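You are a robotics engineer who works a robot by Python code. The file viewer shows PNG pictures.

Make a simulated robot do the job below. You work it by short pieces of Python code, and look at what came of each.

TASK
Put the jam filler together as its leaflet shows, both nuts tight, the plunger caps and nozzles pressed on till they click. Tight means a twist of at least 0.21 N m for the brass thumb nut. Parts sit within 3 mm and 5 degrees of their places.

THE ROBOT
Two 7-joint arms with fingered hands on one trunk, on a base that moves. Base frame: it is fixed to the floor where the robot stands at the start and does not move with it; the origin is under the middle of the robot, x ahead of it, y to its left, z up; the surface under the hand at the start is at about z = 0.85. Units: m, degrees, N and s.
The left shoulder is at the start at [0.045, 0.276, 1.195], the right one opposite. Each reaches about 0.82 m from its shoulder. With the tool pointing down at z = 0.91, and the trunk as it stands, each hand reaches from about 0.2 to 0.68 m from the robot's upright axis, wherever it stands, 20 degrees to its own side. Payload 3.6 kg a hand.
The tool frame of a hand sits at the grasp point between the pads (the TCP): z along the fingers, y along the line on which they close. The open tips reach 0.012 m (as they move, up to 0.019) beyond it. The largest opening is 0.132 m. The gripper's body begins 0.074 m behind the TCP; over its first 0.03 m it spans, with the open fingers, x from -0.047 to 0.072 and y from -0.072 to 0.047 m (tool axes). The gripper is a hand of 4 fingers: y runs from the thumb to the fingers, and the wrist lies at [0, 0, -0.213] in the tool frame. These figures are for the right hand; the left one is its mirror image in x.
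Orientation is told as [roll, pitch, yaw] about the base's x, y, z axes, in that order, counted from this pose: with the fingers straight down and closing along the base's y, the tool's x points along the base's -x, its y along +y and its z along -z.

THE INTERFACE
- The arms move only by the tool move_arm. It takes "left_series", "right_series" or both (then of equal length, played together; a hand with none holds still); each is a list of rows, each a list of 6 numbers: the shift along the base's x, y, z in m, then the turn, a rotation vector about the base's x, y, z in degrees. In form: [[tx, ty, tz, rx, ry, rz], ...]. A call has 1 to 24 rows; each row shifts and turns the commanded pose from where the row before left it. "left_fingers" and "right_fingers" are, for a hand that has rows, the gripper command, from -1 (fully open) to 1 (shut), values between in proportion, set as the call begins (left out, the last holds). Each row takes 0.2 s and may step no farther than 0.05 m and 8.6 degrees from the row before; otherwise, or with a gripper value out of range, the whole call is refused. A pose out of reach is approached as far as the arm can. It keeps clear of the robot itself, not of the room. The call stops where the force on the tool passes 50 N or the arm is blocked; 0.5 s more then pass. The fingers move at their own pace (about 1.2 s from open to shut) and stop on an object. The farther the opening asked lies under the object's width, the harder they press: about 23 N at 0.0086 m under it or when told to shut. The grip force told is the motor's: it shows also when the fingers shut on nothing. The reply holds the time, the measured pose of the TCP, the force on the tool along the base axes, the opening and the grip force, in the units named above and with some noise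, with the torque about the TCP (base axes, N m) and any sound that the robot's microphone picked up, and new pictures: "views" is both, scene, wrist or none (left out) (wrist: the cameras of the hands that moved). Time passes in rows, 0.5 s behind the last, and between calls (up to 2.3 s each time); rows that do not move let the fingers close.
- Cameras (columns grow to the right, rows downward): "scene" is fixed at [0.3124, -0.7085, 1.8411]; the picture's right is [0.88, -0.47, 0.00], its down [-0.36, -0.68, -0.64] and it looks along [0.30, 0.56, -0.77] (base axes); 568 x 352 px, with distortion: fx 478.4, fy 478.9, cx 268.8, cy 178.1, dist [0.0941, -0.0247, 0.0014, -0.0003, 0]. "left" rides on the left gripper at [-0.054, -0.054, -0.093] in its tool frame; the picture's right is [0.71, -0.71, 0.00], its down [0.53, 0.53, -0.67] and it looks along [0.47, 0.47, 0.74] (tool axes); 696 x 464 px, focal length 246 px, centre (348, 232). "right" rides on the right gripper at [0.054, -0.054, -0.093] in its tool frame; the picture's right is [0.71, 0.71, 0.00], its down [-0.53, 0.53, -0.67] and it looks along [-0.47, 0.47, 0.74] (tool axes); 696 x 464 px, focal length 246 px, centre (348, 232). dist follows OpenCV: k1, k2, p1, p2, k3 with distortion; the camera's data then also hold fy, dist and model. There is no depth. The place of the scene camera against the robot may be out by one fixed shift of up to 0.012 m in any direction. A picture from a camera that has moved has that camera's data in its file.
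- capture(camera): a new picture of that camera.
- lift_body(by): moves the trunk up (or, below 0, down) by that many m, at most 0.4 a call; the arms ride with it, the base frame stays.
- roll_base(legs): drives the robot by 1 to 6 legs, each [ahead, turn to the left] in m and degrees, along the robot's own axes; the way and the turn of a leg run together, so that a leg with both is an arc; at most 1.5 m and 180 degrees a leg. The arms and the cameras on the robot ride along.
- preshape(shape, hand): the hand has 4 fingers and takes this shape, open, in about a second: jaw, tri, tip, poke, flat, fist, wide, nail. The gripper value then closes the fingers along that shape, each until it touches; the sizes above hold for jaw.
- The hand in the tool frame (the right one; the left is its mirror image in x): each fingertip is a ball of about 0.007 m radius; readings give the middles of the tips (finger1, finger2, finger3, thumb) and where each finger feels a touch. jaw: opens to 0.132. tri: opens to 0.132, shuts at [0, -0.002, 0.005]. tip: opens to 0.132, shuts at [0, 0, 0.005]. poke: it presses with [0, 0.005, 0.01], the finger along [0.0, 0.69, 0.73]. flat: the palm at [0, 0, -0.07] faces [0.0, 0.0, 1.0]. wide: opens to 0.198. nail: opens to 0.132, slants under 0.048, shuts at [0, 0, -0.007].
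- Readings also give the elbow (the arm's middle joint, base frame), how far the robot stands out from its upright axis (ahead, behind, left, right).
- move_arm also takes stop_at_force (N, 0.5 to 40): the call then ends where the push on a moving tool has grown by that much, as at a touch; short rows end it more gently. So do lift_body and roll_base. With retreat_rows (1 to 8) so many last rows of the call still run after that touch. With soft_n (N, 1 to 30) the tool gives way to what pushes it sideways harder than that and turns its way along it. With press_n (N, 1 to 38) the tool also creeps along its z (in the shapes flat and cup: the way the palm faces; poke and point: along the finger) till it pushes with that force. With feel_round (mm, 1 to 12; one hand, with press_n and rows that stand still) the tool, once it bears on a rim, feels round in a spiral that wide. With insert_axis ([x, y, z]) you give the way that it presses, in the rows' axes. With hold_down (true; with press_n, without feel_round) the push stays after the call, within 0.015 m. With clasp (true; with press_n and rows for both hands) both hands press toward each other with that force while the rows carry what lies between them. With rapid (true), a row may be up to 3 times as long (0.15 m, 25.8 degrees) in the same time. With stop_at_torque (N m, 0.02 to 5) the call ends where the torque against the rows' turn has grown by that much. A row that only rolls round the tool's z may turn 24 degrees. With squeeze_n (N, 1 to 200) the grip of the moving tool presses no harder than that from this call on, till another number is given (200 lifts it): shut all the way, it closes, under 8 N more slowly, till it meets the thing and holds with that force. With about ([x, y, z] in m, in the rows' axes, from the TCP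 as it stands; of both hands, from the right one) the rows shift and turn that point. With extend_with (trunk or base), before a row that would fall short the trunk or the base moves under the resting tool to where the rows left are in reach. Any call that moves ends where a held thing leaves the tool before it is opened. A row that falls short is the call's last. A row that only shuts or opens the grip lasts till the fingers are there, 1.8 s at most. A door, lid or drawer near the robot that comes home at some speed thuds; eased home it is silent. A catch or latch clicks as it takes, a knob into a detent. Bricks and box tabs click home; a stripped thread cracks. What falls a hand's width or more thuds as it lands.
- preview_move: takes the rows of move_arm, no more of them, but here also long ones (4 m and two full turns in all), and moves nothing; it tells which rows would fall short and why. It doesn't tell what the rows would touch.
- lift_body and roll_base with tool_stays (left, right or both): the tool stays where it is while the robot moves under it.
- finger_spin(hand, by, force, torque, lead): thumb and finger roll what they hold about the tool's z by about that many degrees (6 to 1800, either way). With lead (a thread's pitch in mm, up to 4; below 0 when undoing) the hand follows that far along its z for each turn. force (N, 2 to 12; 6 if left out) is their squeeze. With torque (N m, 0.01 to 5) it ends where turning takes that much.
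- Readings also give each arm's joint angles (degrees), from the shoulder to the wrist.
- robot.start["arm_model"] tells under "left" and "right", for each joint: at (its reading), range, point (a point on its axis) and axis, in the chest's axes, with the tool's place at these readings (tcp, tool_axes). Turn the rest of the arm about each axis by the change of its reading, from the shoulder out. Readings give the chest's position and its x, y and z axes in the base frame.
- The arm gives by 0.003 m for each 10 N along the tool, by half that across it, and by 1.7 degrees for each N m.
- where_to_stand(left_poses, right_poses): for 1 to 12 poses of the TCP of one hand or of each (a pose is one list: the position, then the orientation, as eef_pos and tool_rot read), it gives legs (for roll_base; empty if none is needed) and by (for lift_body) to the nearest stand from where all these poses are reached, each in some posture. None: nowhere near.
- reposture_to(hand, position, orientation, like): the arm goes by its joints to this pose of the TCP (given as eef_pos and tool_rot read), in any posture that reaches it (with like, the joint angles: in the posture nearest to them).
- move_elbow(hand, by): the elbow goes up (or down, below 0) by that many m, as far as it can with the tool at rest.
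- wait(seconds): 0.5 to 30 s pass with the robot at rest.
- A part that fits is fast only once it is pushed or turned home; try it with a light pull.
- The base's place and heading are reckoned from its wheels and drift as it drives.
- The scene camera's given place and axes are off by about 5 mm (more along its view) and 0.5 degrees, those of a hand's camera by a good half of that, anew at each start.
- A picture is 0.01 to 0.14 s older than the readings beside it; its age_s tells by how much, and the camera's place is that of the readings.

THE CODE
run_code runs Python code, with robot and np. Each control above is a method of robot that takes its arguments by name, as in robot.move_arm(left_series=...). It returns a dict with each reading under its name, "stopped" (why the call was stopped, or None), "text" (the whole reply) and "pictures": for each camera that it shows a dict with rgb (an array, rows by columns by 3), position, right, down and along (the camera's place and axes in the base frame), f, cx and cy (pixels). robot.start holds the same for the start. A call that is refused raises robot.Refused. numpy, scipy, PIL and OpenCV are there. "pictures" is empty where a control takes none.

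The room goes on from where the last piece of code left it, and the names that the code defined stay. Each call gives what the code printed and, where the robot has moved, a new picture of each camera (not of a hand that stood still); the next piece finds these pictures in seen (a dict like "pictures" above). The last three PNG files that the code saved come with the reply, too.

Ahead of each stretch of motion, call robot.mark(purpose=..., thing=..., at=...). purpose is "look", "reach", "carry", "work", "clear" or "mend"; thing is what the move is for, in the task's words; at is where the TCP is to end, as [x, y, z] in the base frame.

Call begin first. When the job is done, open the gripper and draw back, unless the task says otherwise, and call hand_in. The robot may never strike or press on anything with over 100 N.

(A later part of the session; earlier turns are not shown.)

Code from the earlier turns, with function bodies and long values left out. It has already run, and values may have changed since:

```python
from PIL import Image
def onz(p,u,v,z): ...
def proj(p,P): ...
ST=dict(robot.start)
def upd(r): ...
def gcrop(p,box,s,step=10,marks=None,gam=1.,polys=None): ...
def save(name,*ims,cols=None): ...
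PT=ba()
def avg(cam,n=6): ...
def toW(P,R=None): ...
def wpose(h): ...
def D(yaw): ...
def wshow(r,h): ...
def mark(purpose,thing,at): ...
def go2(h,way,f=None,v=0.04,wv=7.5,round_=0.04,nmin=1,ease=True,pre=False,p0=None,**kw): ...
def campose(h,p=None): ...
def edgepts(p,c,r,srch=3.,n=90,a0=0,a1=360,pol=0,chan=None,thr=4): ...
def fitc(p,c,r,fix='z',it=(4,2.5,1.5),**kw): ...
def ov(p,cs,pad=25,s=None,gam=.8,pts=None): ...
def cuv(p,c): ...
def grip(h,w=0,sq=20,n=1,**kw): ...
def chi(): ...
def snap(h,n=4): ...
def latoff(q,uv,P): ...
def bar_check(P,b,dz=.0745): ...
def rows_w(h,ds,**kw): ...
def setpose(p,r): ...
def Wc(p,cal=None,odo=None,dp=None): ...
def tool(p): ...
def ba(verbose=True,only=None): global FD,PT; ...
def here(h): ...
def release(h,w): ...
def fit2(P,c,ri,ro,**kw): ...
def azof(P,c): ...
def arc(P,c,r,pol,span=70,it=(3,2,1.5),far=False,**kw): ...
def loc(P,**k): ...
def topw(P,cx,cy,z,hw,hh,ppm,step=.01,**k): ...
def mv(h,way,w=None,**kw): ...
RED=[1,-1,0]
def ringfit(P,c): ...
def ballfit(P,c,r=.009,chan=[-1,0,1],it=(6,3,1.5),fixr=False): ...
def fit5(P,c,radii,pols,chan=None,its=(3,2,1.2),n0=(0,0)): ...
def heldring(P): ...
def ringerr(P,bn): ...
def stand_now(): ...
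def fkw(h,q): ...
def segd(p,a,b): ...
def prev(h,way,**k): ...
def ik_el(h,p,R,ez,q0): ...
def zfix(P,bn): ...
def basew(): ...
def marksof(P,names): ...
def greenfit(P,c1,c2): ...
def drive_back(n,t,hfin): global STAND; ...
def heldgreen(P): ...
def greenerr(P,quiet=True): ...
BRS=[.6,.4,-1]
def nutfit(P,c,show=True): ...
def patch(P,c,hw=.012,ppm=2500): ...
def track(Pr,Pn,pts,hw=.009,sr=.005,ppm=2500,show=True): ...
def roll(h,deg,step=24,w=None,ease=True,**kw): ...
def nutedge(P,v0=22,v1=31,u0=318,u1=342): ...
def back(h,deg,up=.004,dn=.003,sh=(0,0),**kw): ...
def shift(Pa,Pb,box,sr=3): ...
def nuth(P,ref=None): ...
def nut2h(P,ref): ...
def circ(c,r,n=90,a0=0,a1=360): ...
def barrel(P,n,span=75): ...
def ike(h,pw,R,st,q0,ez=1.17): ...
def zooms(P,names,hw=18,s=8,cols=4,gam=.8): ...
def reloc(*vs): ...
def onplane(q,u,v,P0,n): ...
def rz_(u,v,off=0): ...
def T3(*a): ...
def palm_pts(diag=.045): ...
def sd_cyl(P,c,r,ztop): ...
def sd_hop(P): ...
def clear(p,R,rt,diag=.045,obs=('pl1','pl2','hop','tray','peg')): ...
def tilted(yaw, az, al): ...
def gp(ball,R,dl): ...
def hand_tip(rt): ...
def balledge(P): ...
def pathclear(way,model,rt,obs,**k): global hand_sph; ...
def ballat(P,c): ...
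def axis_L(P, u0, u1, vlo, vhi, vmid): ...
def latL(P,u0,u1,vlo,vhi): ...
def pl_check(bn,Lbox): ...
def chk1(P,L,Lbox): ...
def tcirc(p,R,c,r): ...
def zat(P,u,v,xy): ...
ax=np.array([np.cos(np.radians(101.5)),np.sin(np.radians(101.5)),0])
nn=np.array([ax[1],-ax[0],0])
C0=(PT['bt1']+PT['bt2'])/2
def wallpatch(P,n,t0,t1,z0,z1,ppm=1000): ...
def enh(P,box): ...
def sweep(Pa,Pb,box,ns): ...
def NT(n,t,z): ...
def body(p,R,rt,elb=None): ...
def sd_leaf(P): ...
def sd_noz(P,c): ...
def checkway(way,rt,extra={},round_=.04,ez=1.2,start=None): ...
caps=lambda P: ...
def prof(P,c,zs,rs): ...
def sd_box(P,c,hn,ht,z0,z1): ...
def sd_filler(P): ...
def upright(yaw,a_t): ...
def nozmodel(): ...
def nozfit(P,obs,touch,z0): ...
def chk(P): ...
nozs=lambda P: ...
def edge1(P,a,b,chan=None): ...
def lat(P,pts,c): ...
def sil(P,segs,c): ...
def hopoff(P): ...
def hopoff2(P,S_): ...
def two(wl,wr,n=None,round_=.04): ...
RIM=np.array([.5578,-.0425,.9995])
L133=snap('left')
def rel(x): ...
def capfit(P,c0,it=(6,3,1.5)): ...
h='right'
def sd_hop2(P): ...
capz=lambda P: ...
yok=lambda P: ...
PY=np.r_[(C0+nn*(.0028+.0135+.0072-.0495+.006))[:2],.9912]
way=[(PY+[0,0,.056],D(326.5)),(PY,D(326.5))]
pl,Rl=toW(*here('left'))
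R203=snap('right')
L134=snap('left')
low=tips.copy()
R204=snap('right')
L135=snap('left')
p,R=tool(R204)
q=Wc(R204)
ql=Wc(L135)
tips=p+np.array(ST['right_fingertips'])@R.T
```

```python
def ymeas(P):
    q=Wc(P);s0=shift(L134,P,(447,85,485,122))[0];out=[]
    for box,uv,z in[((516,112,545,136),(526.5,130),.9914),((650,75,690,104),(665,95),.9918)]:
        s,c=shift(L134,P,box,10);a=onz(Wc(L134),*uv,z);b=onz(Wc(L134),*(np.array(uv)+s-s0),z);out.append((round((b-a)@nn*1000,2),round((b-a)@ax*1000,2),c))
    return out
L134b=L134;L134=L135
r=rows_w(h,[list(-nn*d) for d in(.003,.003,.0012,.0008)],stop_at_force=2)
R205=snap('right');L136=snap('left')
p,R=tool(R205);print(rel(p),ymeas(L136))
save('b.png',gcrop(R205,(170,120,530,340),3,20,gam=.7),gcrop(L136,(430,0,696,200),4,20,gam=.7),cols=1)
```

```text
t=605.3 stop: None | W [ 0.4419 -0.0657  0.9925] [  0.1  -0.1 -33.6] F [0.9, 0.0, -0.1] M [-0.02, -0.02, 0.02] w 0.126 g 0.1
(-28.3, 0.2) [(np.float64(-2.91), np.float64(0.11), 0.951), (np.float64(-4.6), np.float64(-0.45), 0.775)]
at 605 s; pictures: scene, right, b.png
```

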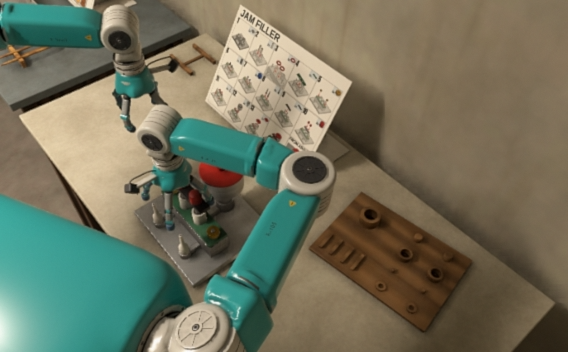

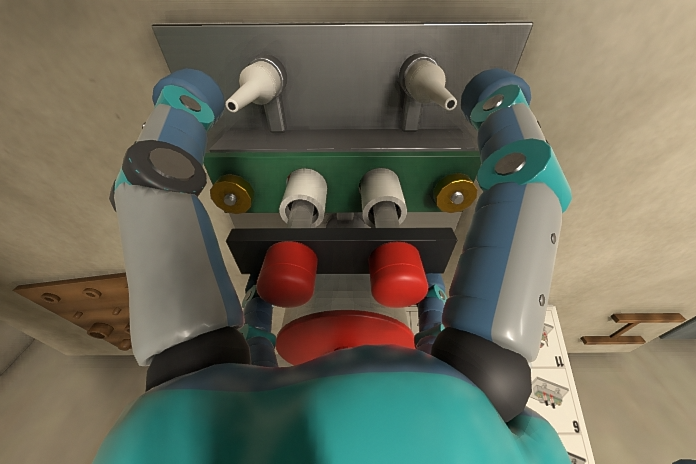

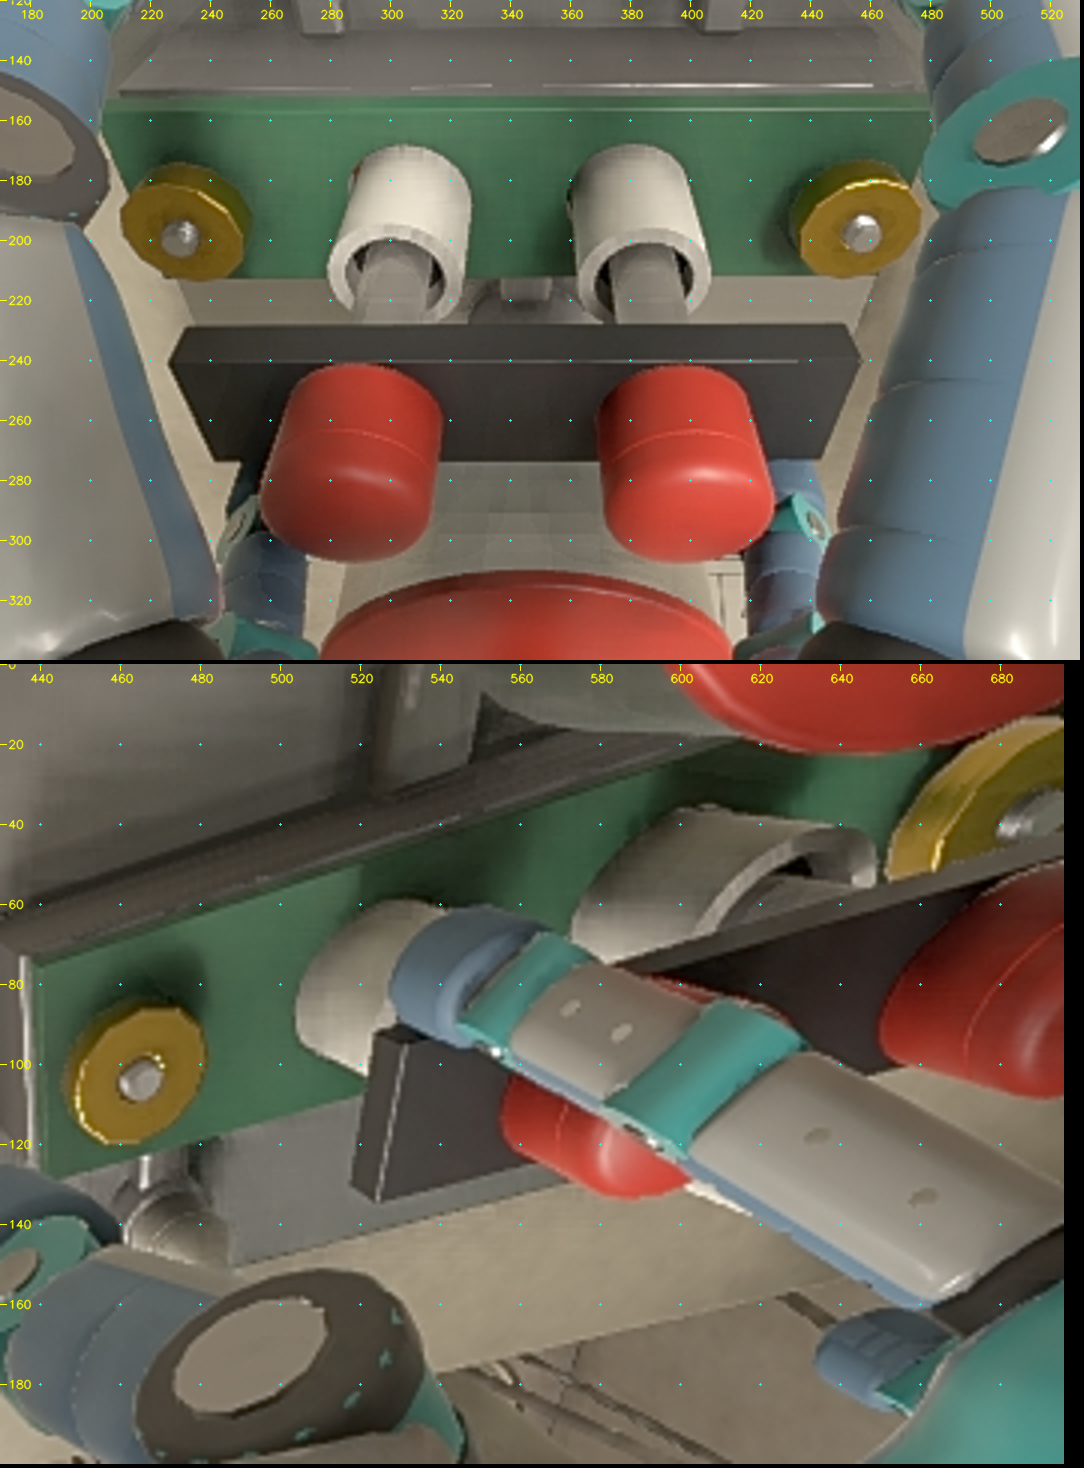

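```python
r=upd(robot.wait(seconds=1.5));print(r['right_mean force'],[ (k,r[k]) for k in r if 'touch' in k])
L137=snap('left');R206=snap('right');print(ymeas(L137),shift(R205,R206,(225,222,460,280)),shift(R205,R206,(280,165,410,215)))
```

```text
[-0.09, 0.04, 0.14] []
[(np.float64(-2.94), np.float64(0.02), 0.934), (np.float64(-4.49), np.float64(-0.61), 0.777)] (array([-0.125,  0.   ]), 0.998) (array([ 0.  , -0.25]), 0.997)
at 607 s; pictures: scene
```

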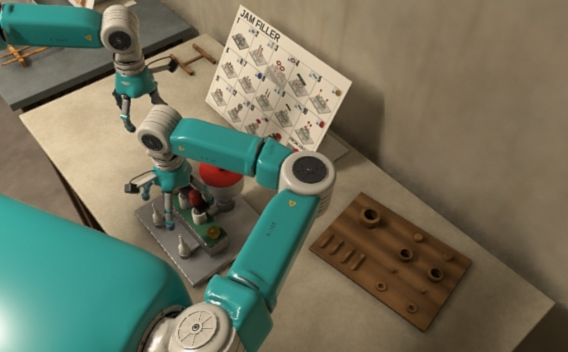

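```python
r=rows_w(h,[list(nn*d) for d in(.002,.002)]+[[0,0,0]]*4)
L138=snap('left');R207=snap('right');print(rel(tool(R207)[0]),ymeas(L138))
save('b.png',gcrop(R207,(170,120,530,340),3,20,gam=.7),gcrop(L138,(430,0,696,200),4,20,gam=.7),cols=1)
```

```text
t=608.0 stop: None | W [ 0.4459 -0.0636  0.9919] [  0.2  -0.1 -33.7] F [0.0, 0.7, 0.4] M [0.04, -0.01, 0.03] w 0.126 g 0.0
(-24.0, 0.8) [(np.float64(0.1), np.float64(0.02), 0.996), (np.float64(-1.2), np.float64(-0.05), 0.77)]
at 608 s; pictures: scene, right, b.png
```

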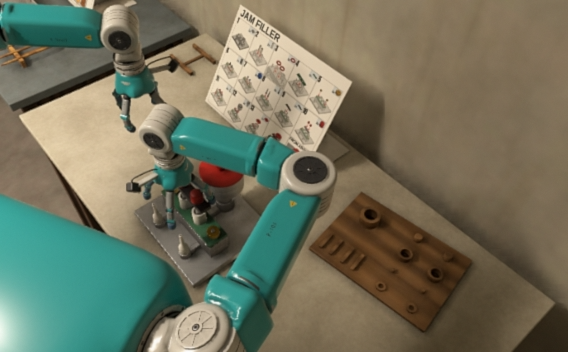

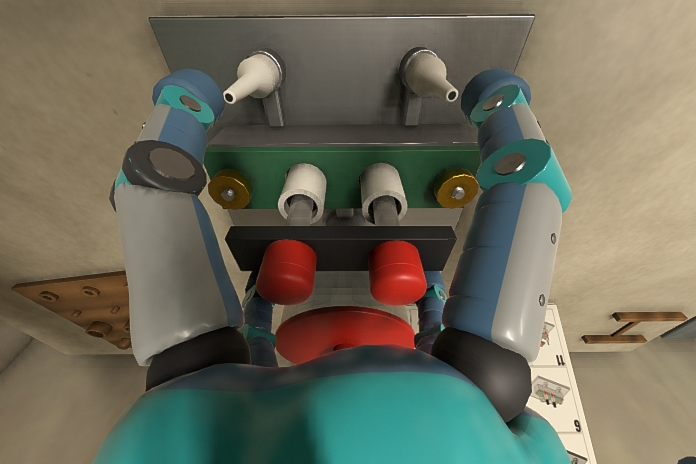

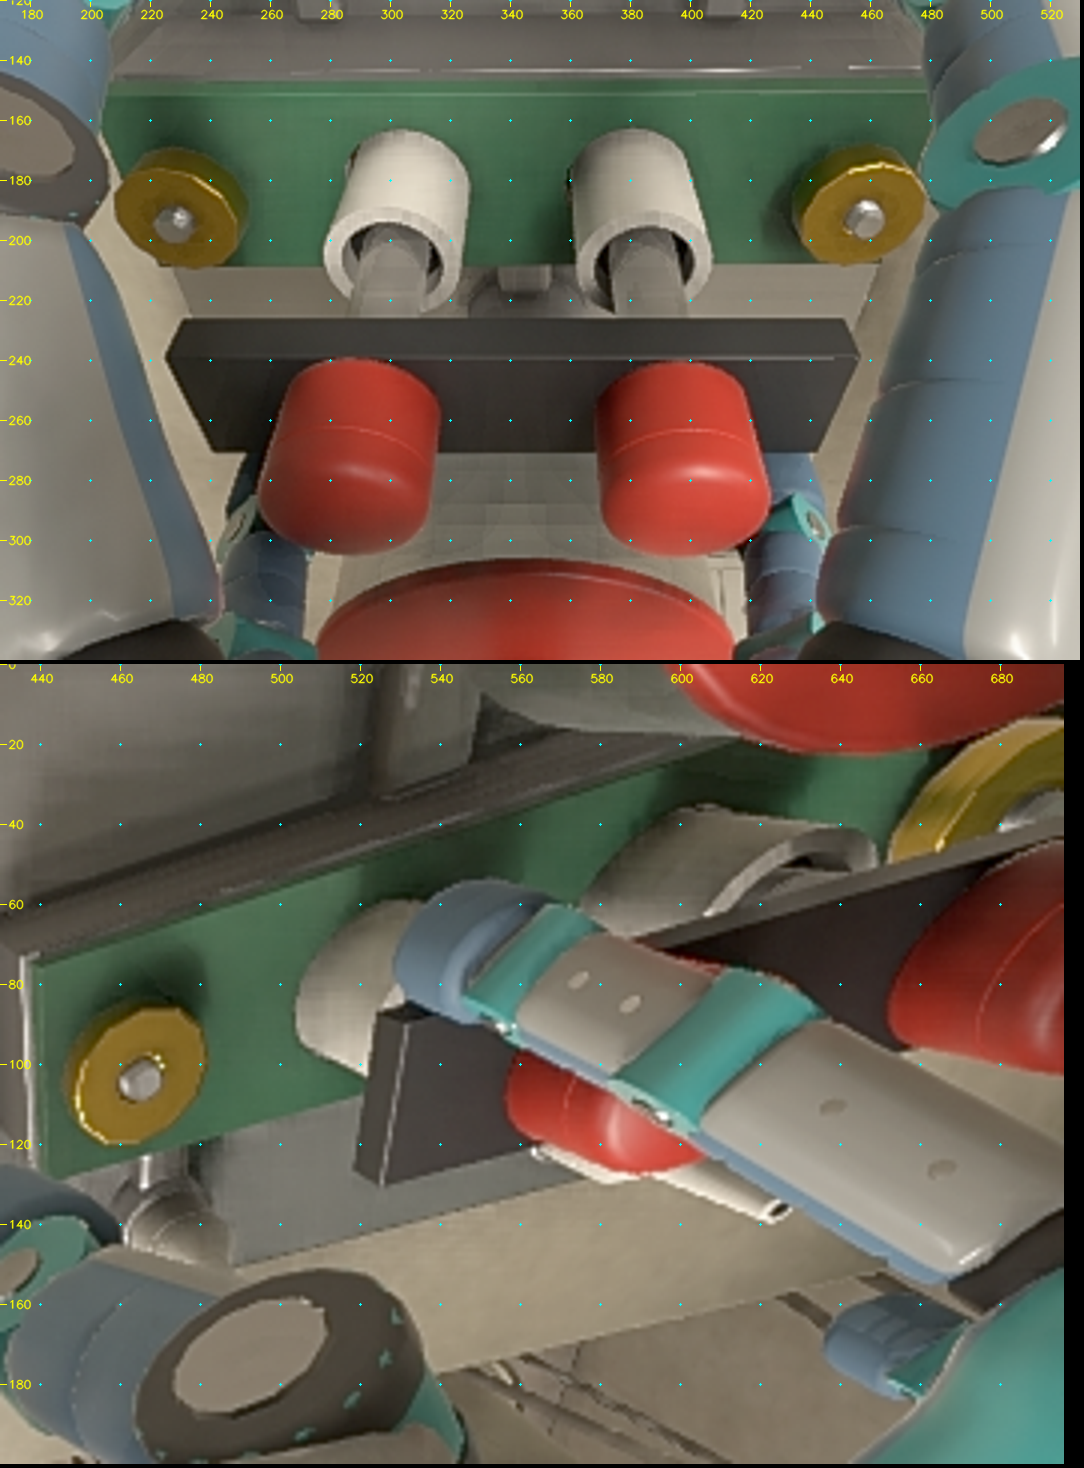

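```python
r=rows_w(h,[list(-nn*d) for d in(.003,.002,.001,.0007)]+[[0,0,0]]*2,stop_at_force=2);print(r.get('right_mean force'))
L139=snap('left');R208=snap('right');print(rel(tool(R208)[0]),ymeas(L139))
save('b.png',gcrop(R208,(170,120,530,340),3,20,gam=.7),gcrop(L139,(430,0,696,200),4,20,gam=.7),cols=1)
```

```text
t=609.4 stop: None | W [ 0.4391 -0.0663  0.9912] [  0.2  -0.1 -33.7] F [0.8, -0.3, 0.8] M [0.0, 0.02, 0.0] w 0.126 g 0.0
[-0.21, 0.28, -0.14]
(-31.7, 0.8) [(np.float64(-6.06), np.float64(0.28), 0.884), (np.float64(-6.3), np.float64(0.43), 0.752)]
at 609 s; pictures: scene, right, b.png
```

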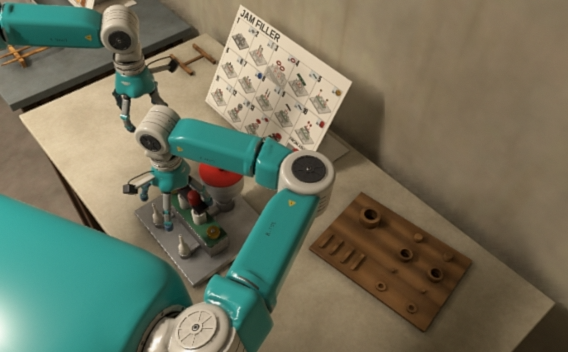

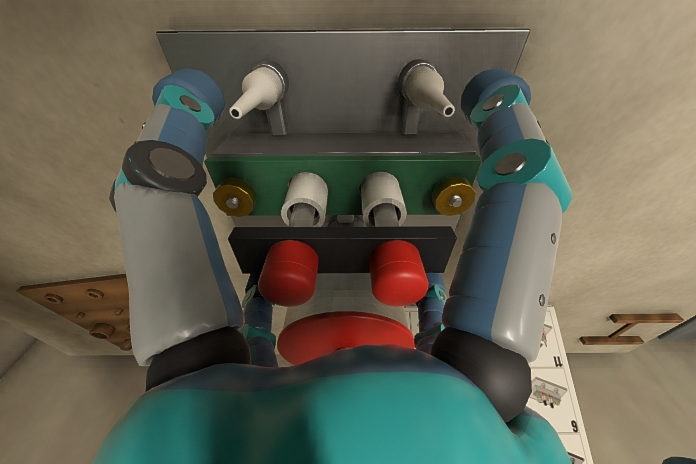

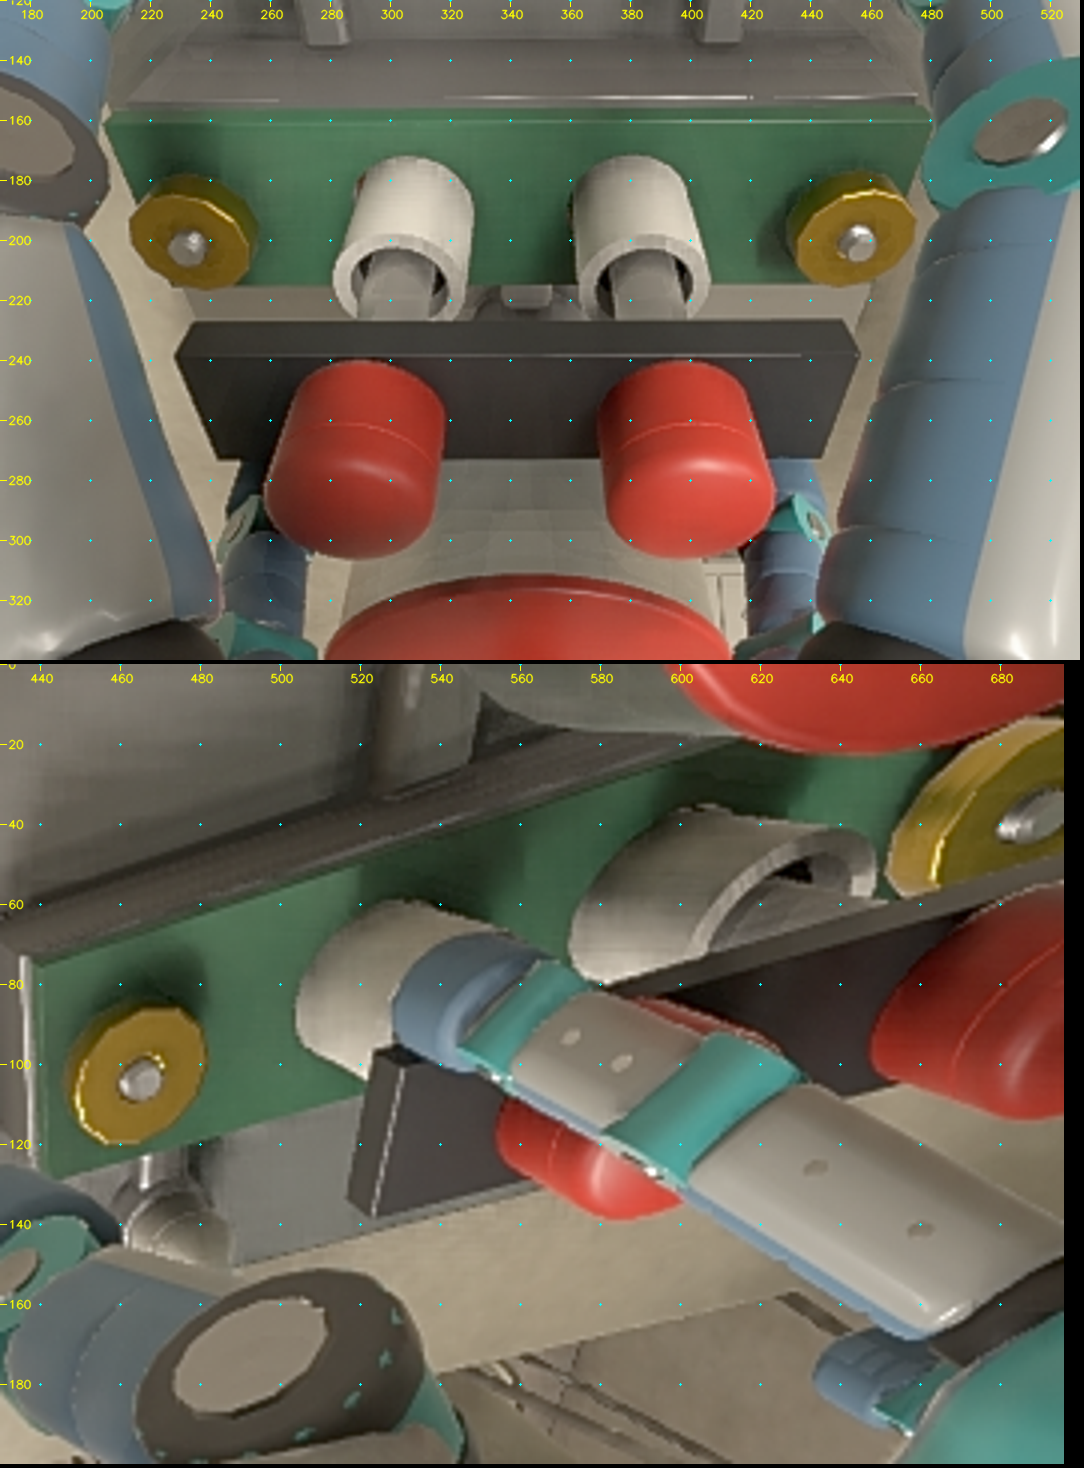

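```python
r=rows_w(h,[list(nn*d) for d in(.002,.004,.004)]+[[0,0,0]]*4)
L140=snap('left');R209=snap('right');print(rel(tool(R209)[0]),ymeas(L140))
save('b.png',gcrop(R209,(170,120,530,340),3,20,gam=.7),gcrop(L140,(430,0,696,200),4,20,gam=.7),cols=1)
```

```text
t=610.9 stop: None | W [ 0.4491 -0.0624  0.9924] [  0.2  -0.1 -33.7] F [-0.1, -0.4, -1.2] M [0.01, 0.02, 0.02] w 0.126 g 0.0
(-21.2, 1.9) [(np.float64(-2.28), np.float64(-0.04), 0.94), (np.float64(0.9), np.float64(0.13), 0.913)]
at 611 s; pictures: scene, right, b.png
```

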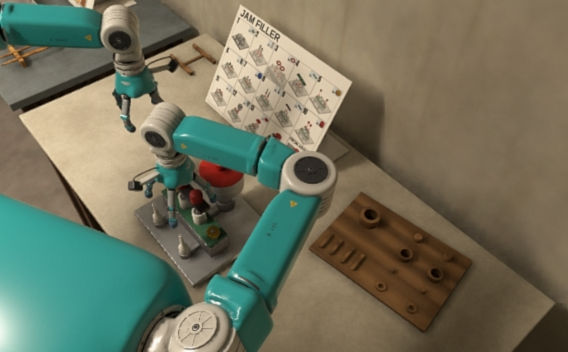

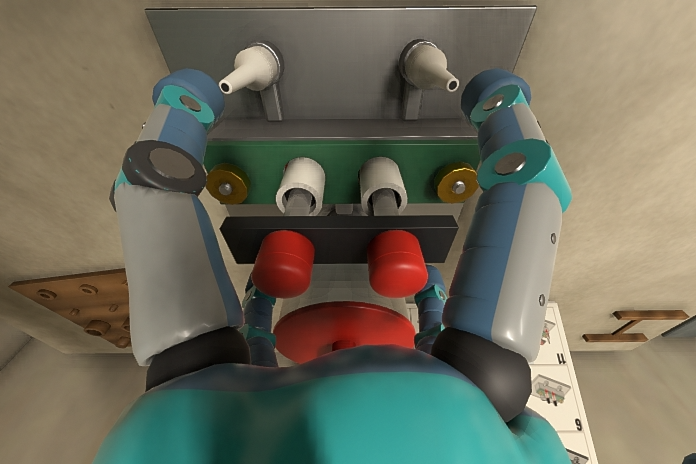

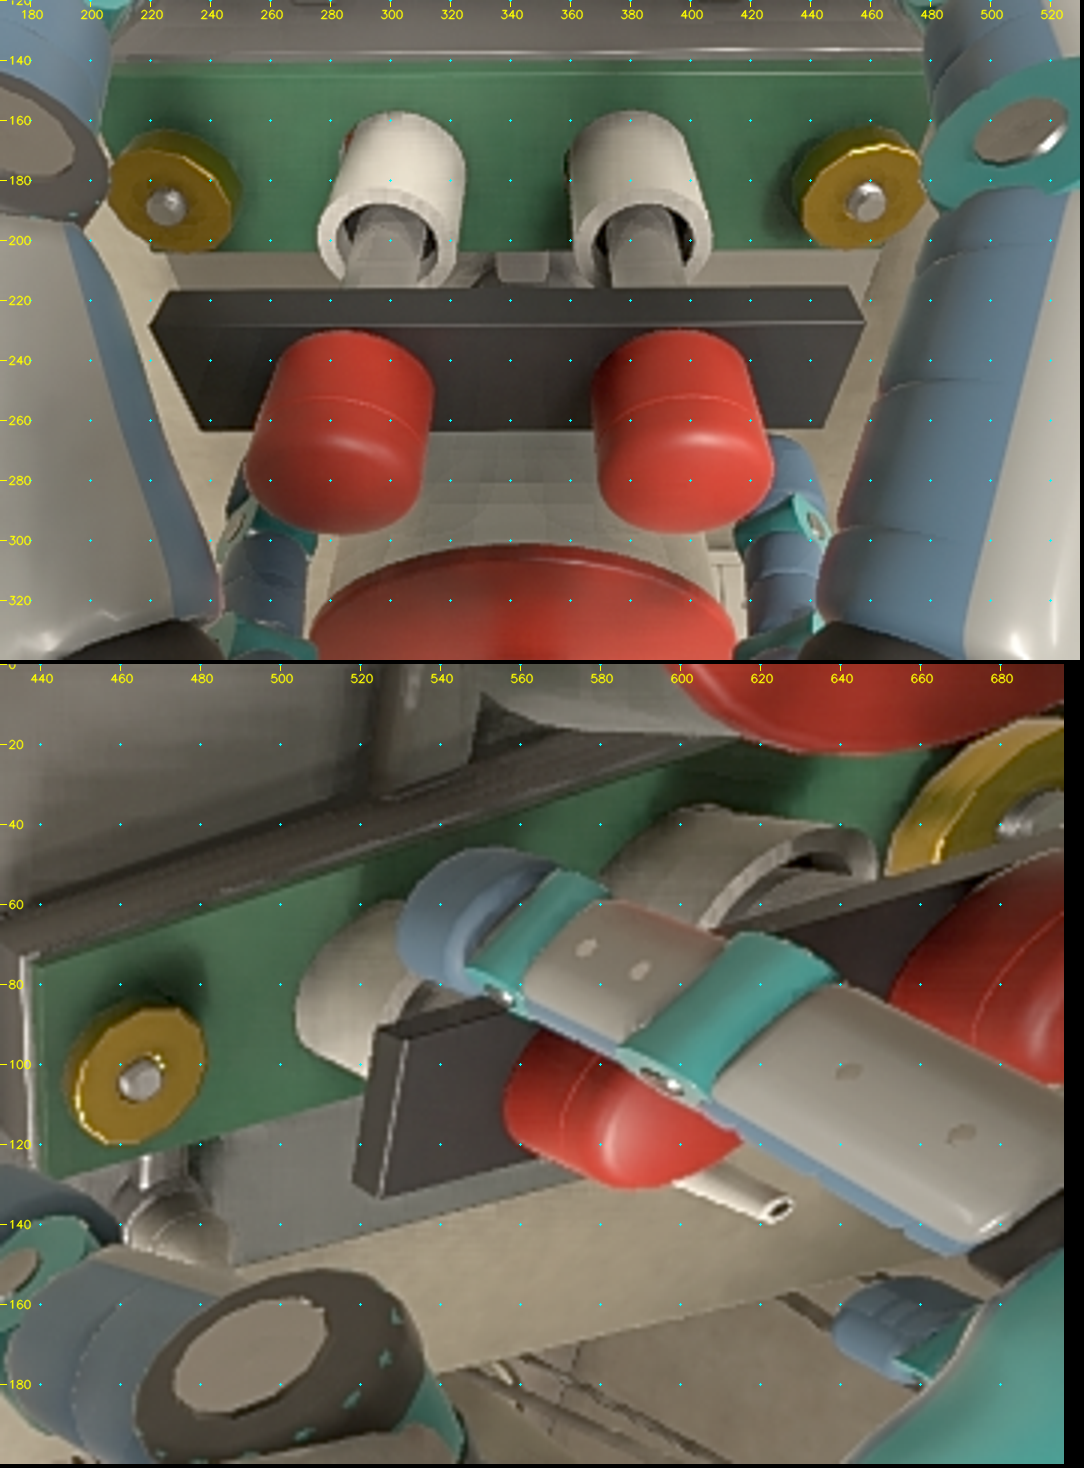

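```python
def cmeas(P):
    q=Wc(P);out=[]
    s=onz(q,*(np.array((466.7,104))+shift(L133,P,(447,85,485,122))[0]),.9363)
    c=fitc(P,np.r_[(PT['bt1']+nn*.002)[:2],.9918],.0138,a0=68+5,a1=68+75,it=(4,2,1.5),fix='zr',chan=RED,pol=-1)
    return rel(s),rel(c[0])
for i in range(3):
    r=upd(robot.wait(seconds=2));L141=snap('left');R210=snap('right');print(ymeas(L141)[0],shift(R209,R210,(250,222,430,300)),shift(R209,R210,(280,155,410,190)))
def both(P):
    q=Wc(P);st_=[]
    for k in('studL','studR'):
        c=fitc(P,np.r_[PT[k][:2],.9335],.0165,it=(5,3,2),fix='zr',chan=BRS,pol=-1);st_.append(rel(c[0]))
    cs_=[]
    for k in('bt1','bt2'):
        b,t=capfit(P,PT[k]+nn*.003);a=azof(P,PT[k]);br=fitc(P,PT[k],.0149,a0=a-80,a1=a+80,it=(4,2,1.5),fix='zr');cs_.append((rel(b[0]),rel(t[0]),rel(br[0])))
    print('nuts',st_,'caps bot/top/barrel',cs_)
for P in(R204,R205,R208,R210): both(P)
```

```text
(np.float64(-2.21), np.float64(-0.11), 0.939) (array([-0.125,  0.   ]), 0.999) (array([0.   , 0.125]), 0.998)
(np.float64(-2.21), np.float64(-0.11), 0.94) (array([-0.125,  0.   ]), 0.999) (array([0., 0.]), 0.998)
(np.float64(-2.21), np.float64(-0.11), 0.94) (array([0., 0.]), 0.999) (array([0., 0.]), 0.999)
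nuts [(-0.6, 82.6), (0.6, -82.3)] caps bot/top/barrel [((2.7, 27.1), (3.7, 27.3), (1.7, 30.5)), ((1.8, -28.3), (2.6, -28.9), (2.8, -28.0))]
nuts [(1.0, 82.5), (-3.8, -82.5)] caps bot/top/barrel [((0.7, 27.5), (3.3, 28.0), (1.0, 26.8)), ((-0.0, -28.7), (2.3, -29.5), (-0.3, -29.0))]
Traceback (most recent call last):
  File "code323", line 14, in both
    b,t=capfit(P,PT[k]+nn*.003);a=azof(P,PT[k]);br=fitc(P,PT[k],.0149,a0=a-80,a1=a+80,it=(4,2,1.5),fix='zr');cs_.append((rel(b[0]),rel(t[0]),rel(br[0])))
        ~~~~~~^^^^^^^^^^^^^^^^^
  File "code313", line 3, in capfit
    a=azof(P,c0);b=fitc(P,np.r_[c0[:2],.9918],.0138,a0=a-60,a1=a+60,it=it,fix='zr',chan=RED,pol=-1);t=fitc(P,np.r_[b[0][:2],1.0118],.0132,a0=a+115,a1=a+245,it=it,fix='zr',chan=RED,pol=-1);return b,t
                   ~~~~^^^^^^^^^^^^^^^^^^^^^^^^^^^^^^^^^^^^^^^^^^^^^^^^^^^^^^^^^^^^^^^^^^^^^^^^^^^^
  File "code22", line 27, in fitc
    s=least_squares(f,[c[0],c[1],r] if fix=='z' else c if fix=='r' else c[:2],loss='cauchy',f_scale=.25,x_scale=.001);c,r=un(s.x)
  File "code22", line 26, in f
    cc,rr=un(x);P=o+rays*((cc[2]-o[2])/rays[:,2])[:,None];return (np.linalg.norm(P[:,:2]-cc[:2],axis=1)-rr)*1000
                                       ~~~~^^^^^
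IndexError: too many indices for array: array is 1-dimensional, but 2 were indexed
at 617 s; pictures: scene
```

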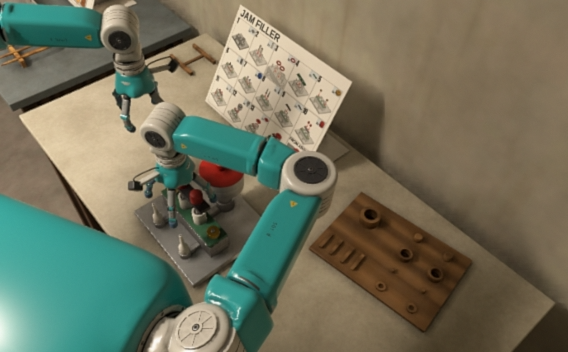

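```python
p,R=toW(*here(h))
way=[(p+[0,0,.075],D(326.5)),(NT(.40,-.30,1.07),D(320))]
if mv(h,way,pre=True,round_=.02):
    mark('clear','black yoke',way[-1][0])
    r=mv(h,way,round_=.02,v=.03)
L142=snap('left');R211=snap('right');S12=avg('scene',12)
s0=shift(L133,L142,(447,85,485,122))[0];q0=Wc(L133)
for nm,box,uv,z in[('yoke L end',(516,82,545,136),(526.5,130),.9914),('cap1',(555,70,636,130),(600,100),1.005),('cap2',(650,42,690,104),(675,80),1.0)]:
    s,c=shift(L133,L142,box,6);a=onz(q0,*uv,z);b=onz(q0,*(np.array(uv)+s-s0),z);print(nm,round((b-a)@nn*1000,2),round((b-a)@ax*1000,2),c)
b,t=capfit(L142,PT['bt1']+nn*.002);print('cap1',rel(b[0]),rel(t[0]),'stud',rel(onz(Wc(L142),*(np.array((466.7,104))+s0),.9363)))
save('a.png',gcrop(L133,(430,0,696,160),4,20,gam=.7),gcrop(L142,(430,0,696,160),4,20,gam=.7),cols=1)
save('b.png',gcrop(S12,(125,130,285,290),6,20,gam=.8))
```

```text
7 rows; every row is in reach
t=619.2 stop: None | W [ 0.4518 -0.2191  1.0719] [  0.    0.2 -39.8] F [0.8, 1.2, 0.1] M [0.0, 0.0, -0.01] w 0.126 g 0.0
yoke L end -0.79 -0.13 0.899
cap1 -2.21 -0.37 0.889
cap2 -1.98 -0.55 0.968
cap1 (1.7, 27.4) (1.0, 26.2) stud (-0.2, 81.4)
at 619 s; pictures: scene, right, a.png, b.png
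```

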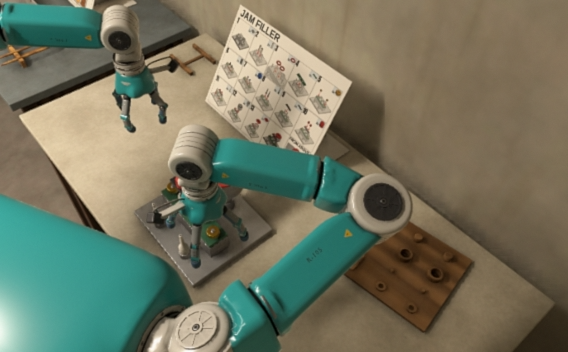

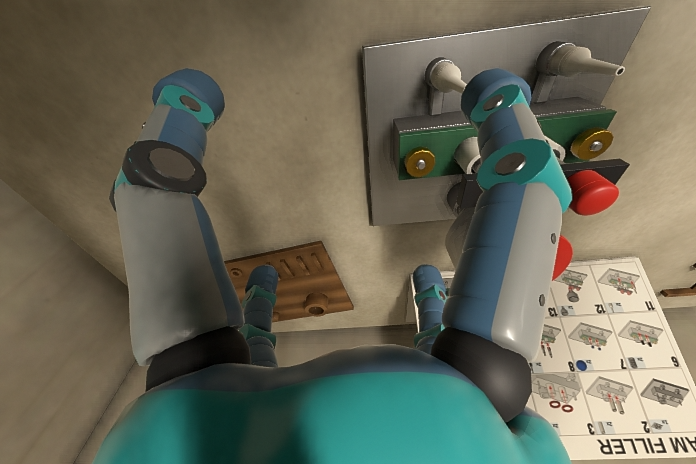

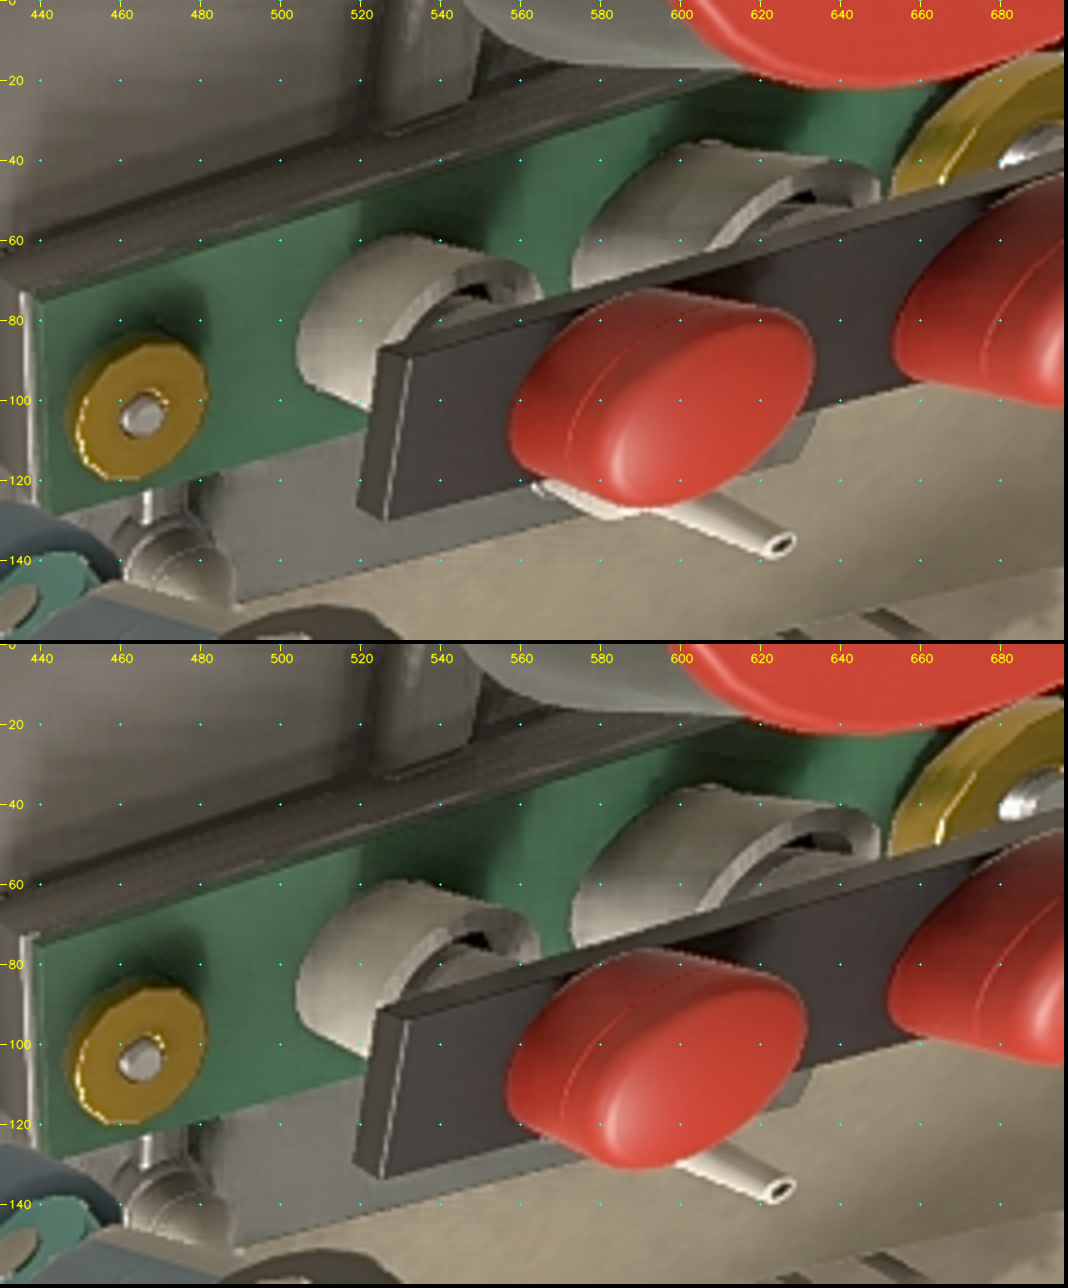

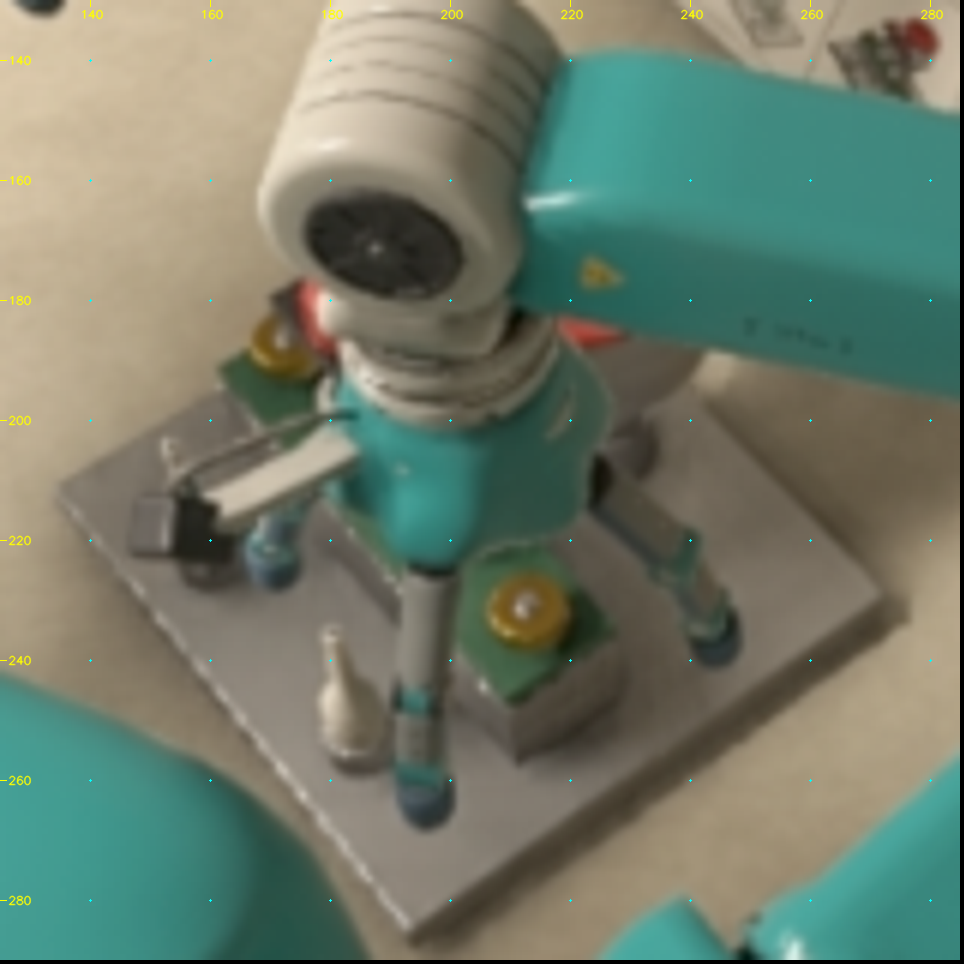

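```python
from PIL import Image
r = robot.wait(seconds=2)
print(r["text"][:1500])
for cam in ["scene","left","right"]:
    p = robot.capture(camera=cam)
    pic = p["pictures"][cam]
    im = Image.fromarray(np.asarray(pic["rgb"]).astype(np.uint8))
    im = im.resize((im.width*2, im.height*2), Image.LANCZOS)
    im.save(f"final_{cam}.png")
```

```text
clock: 621.2
left_eef_pos: [0.4455, 0.1364, 1.0833]
left_tool_rot: [0.1, 0.4, 41.8]
left_ft_force: [-0.3, 0.5, 0.3]
left_mean force: [-0.15, 0.12, 0.02]
left_moment: [0.0, -0.02, -0.02]
left_gripper_width: 0.0804
left_grip_force: 0.0
left_shape: jaw
left_fingertips: [[-0.0473, -0.0003, 0.0047], [-0.0004, 0.0461, 0.0069], [0.0467, -0.0002, 0.006], [0.0, -0.0475, 0.006]]
left_joint angles: [110.9, 46.2, -93.9, 86.4, -63.9, 82.3, -30.5]
left_elbow: [0.1627, 0.1994, 1.3239]
right_eef_pos: [0.4594, -0.2103, 1.0719]
right_tool_rot: [-0.1, 0.2, -37.9]
right_ft_force: [0.2, 0.0, 0.4]
right_mean force: [0.0, -0.02, -0.13]
right_moment: [0.02, 0.02, -0.02]
right_gripper_width: 0.126
right_grip_force: 0.0
right_shape: jaw
right_fingertips: [[0.0702, -0.0003, 0.0051], [0.0001, 0.0698, 0.0053], [-0.0696, 0.0001, 0.0045], [0.0013, -0.0699, 0.0057]]
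right_joint angles: [87.9, 50.7, -55.0, 134.8, -71.9, 98.2, -87.2]
right_elbow: [0.6741, -0.399, 1.2357]
trunk travel left (down, up): [-0.451, 0.225]
robot x, y, heading: [0.1578, -0.2849, 40.4]
stands out: [0.57, 0.26, 0.439, 0.487]
chest position: [0.1645, -0.2812, 1.1707]
chest axes: [[0.7618, 0.6475, -0.0225], [-0.6476, 0.762, 0.0], [0.0172, 0.0146, 0.9997]]
at 621 s; pictures: scene, final_scene.png, final_left.png, final_right.png
```

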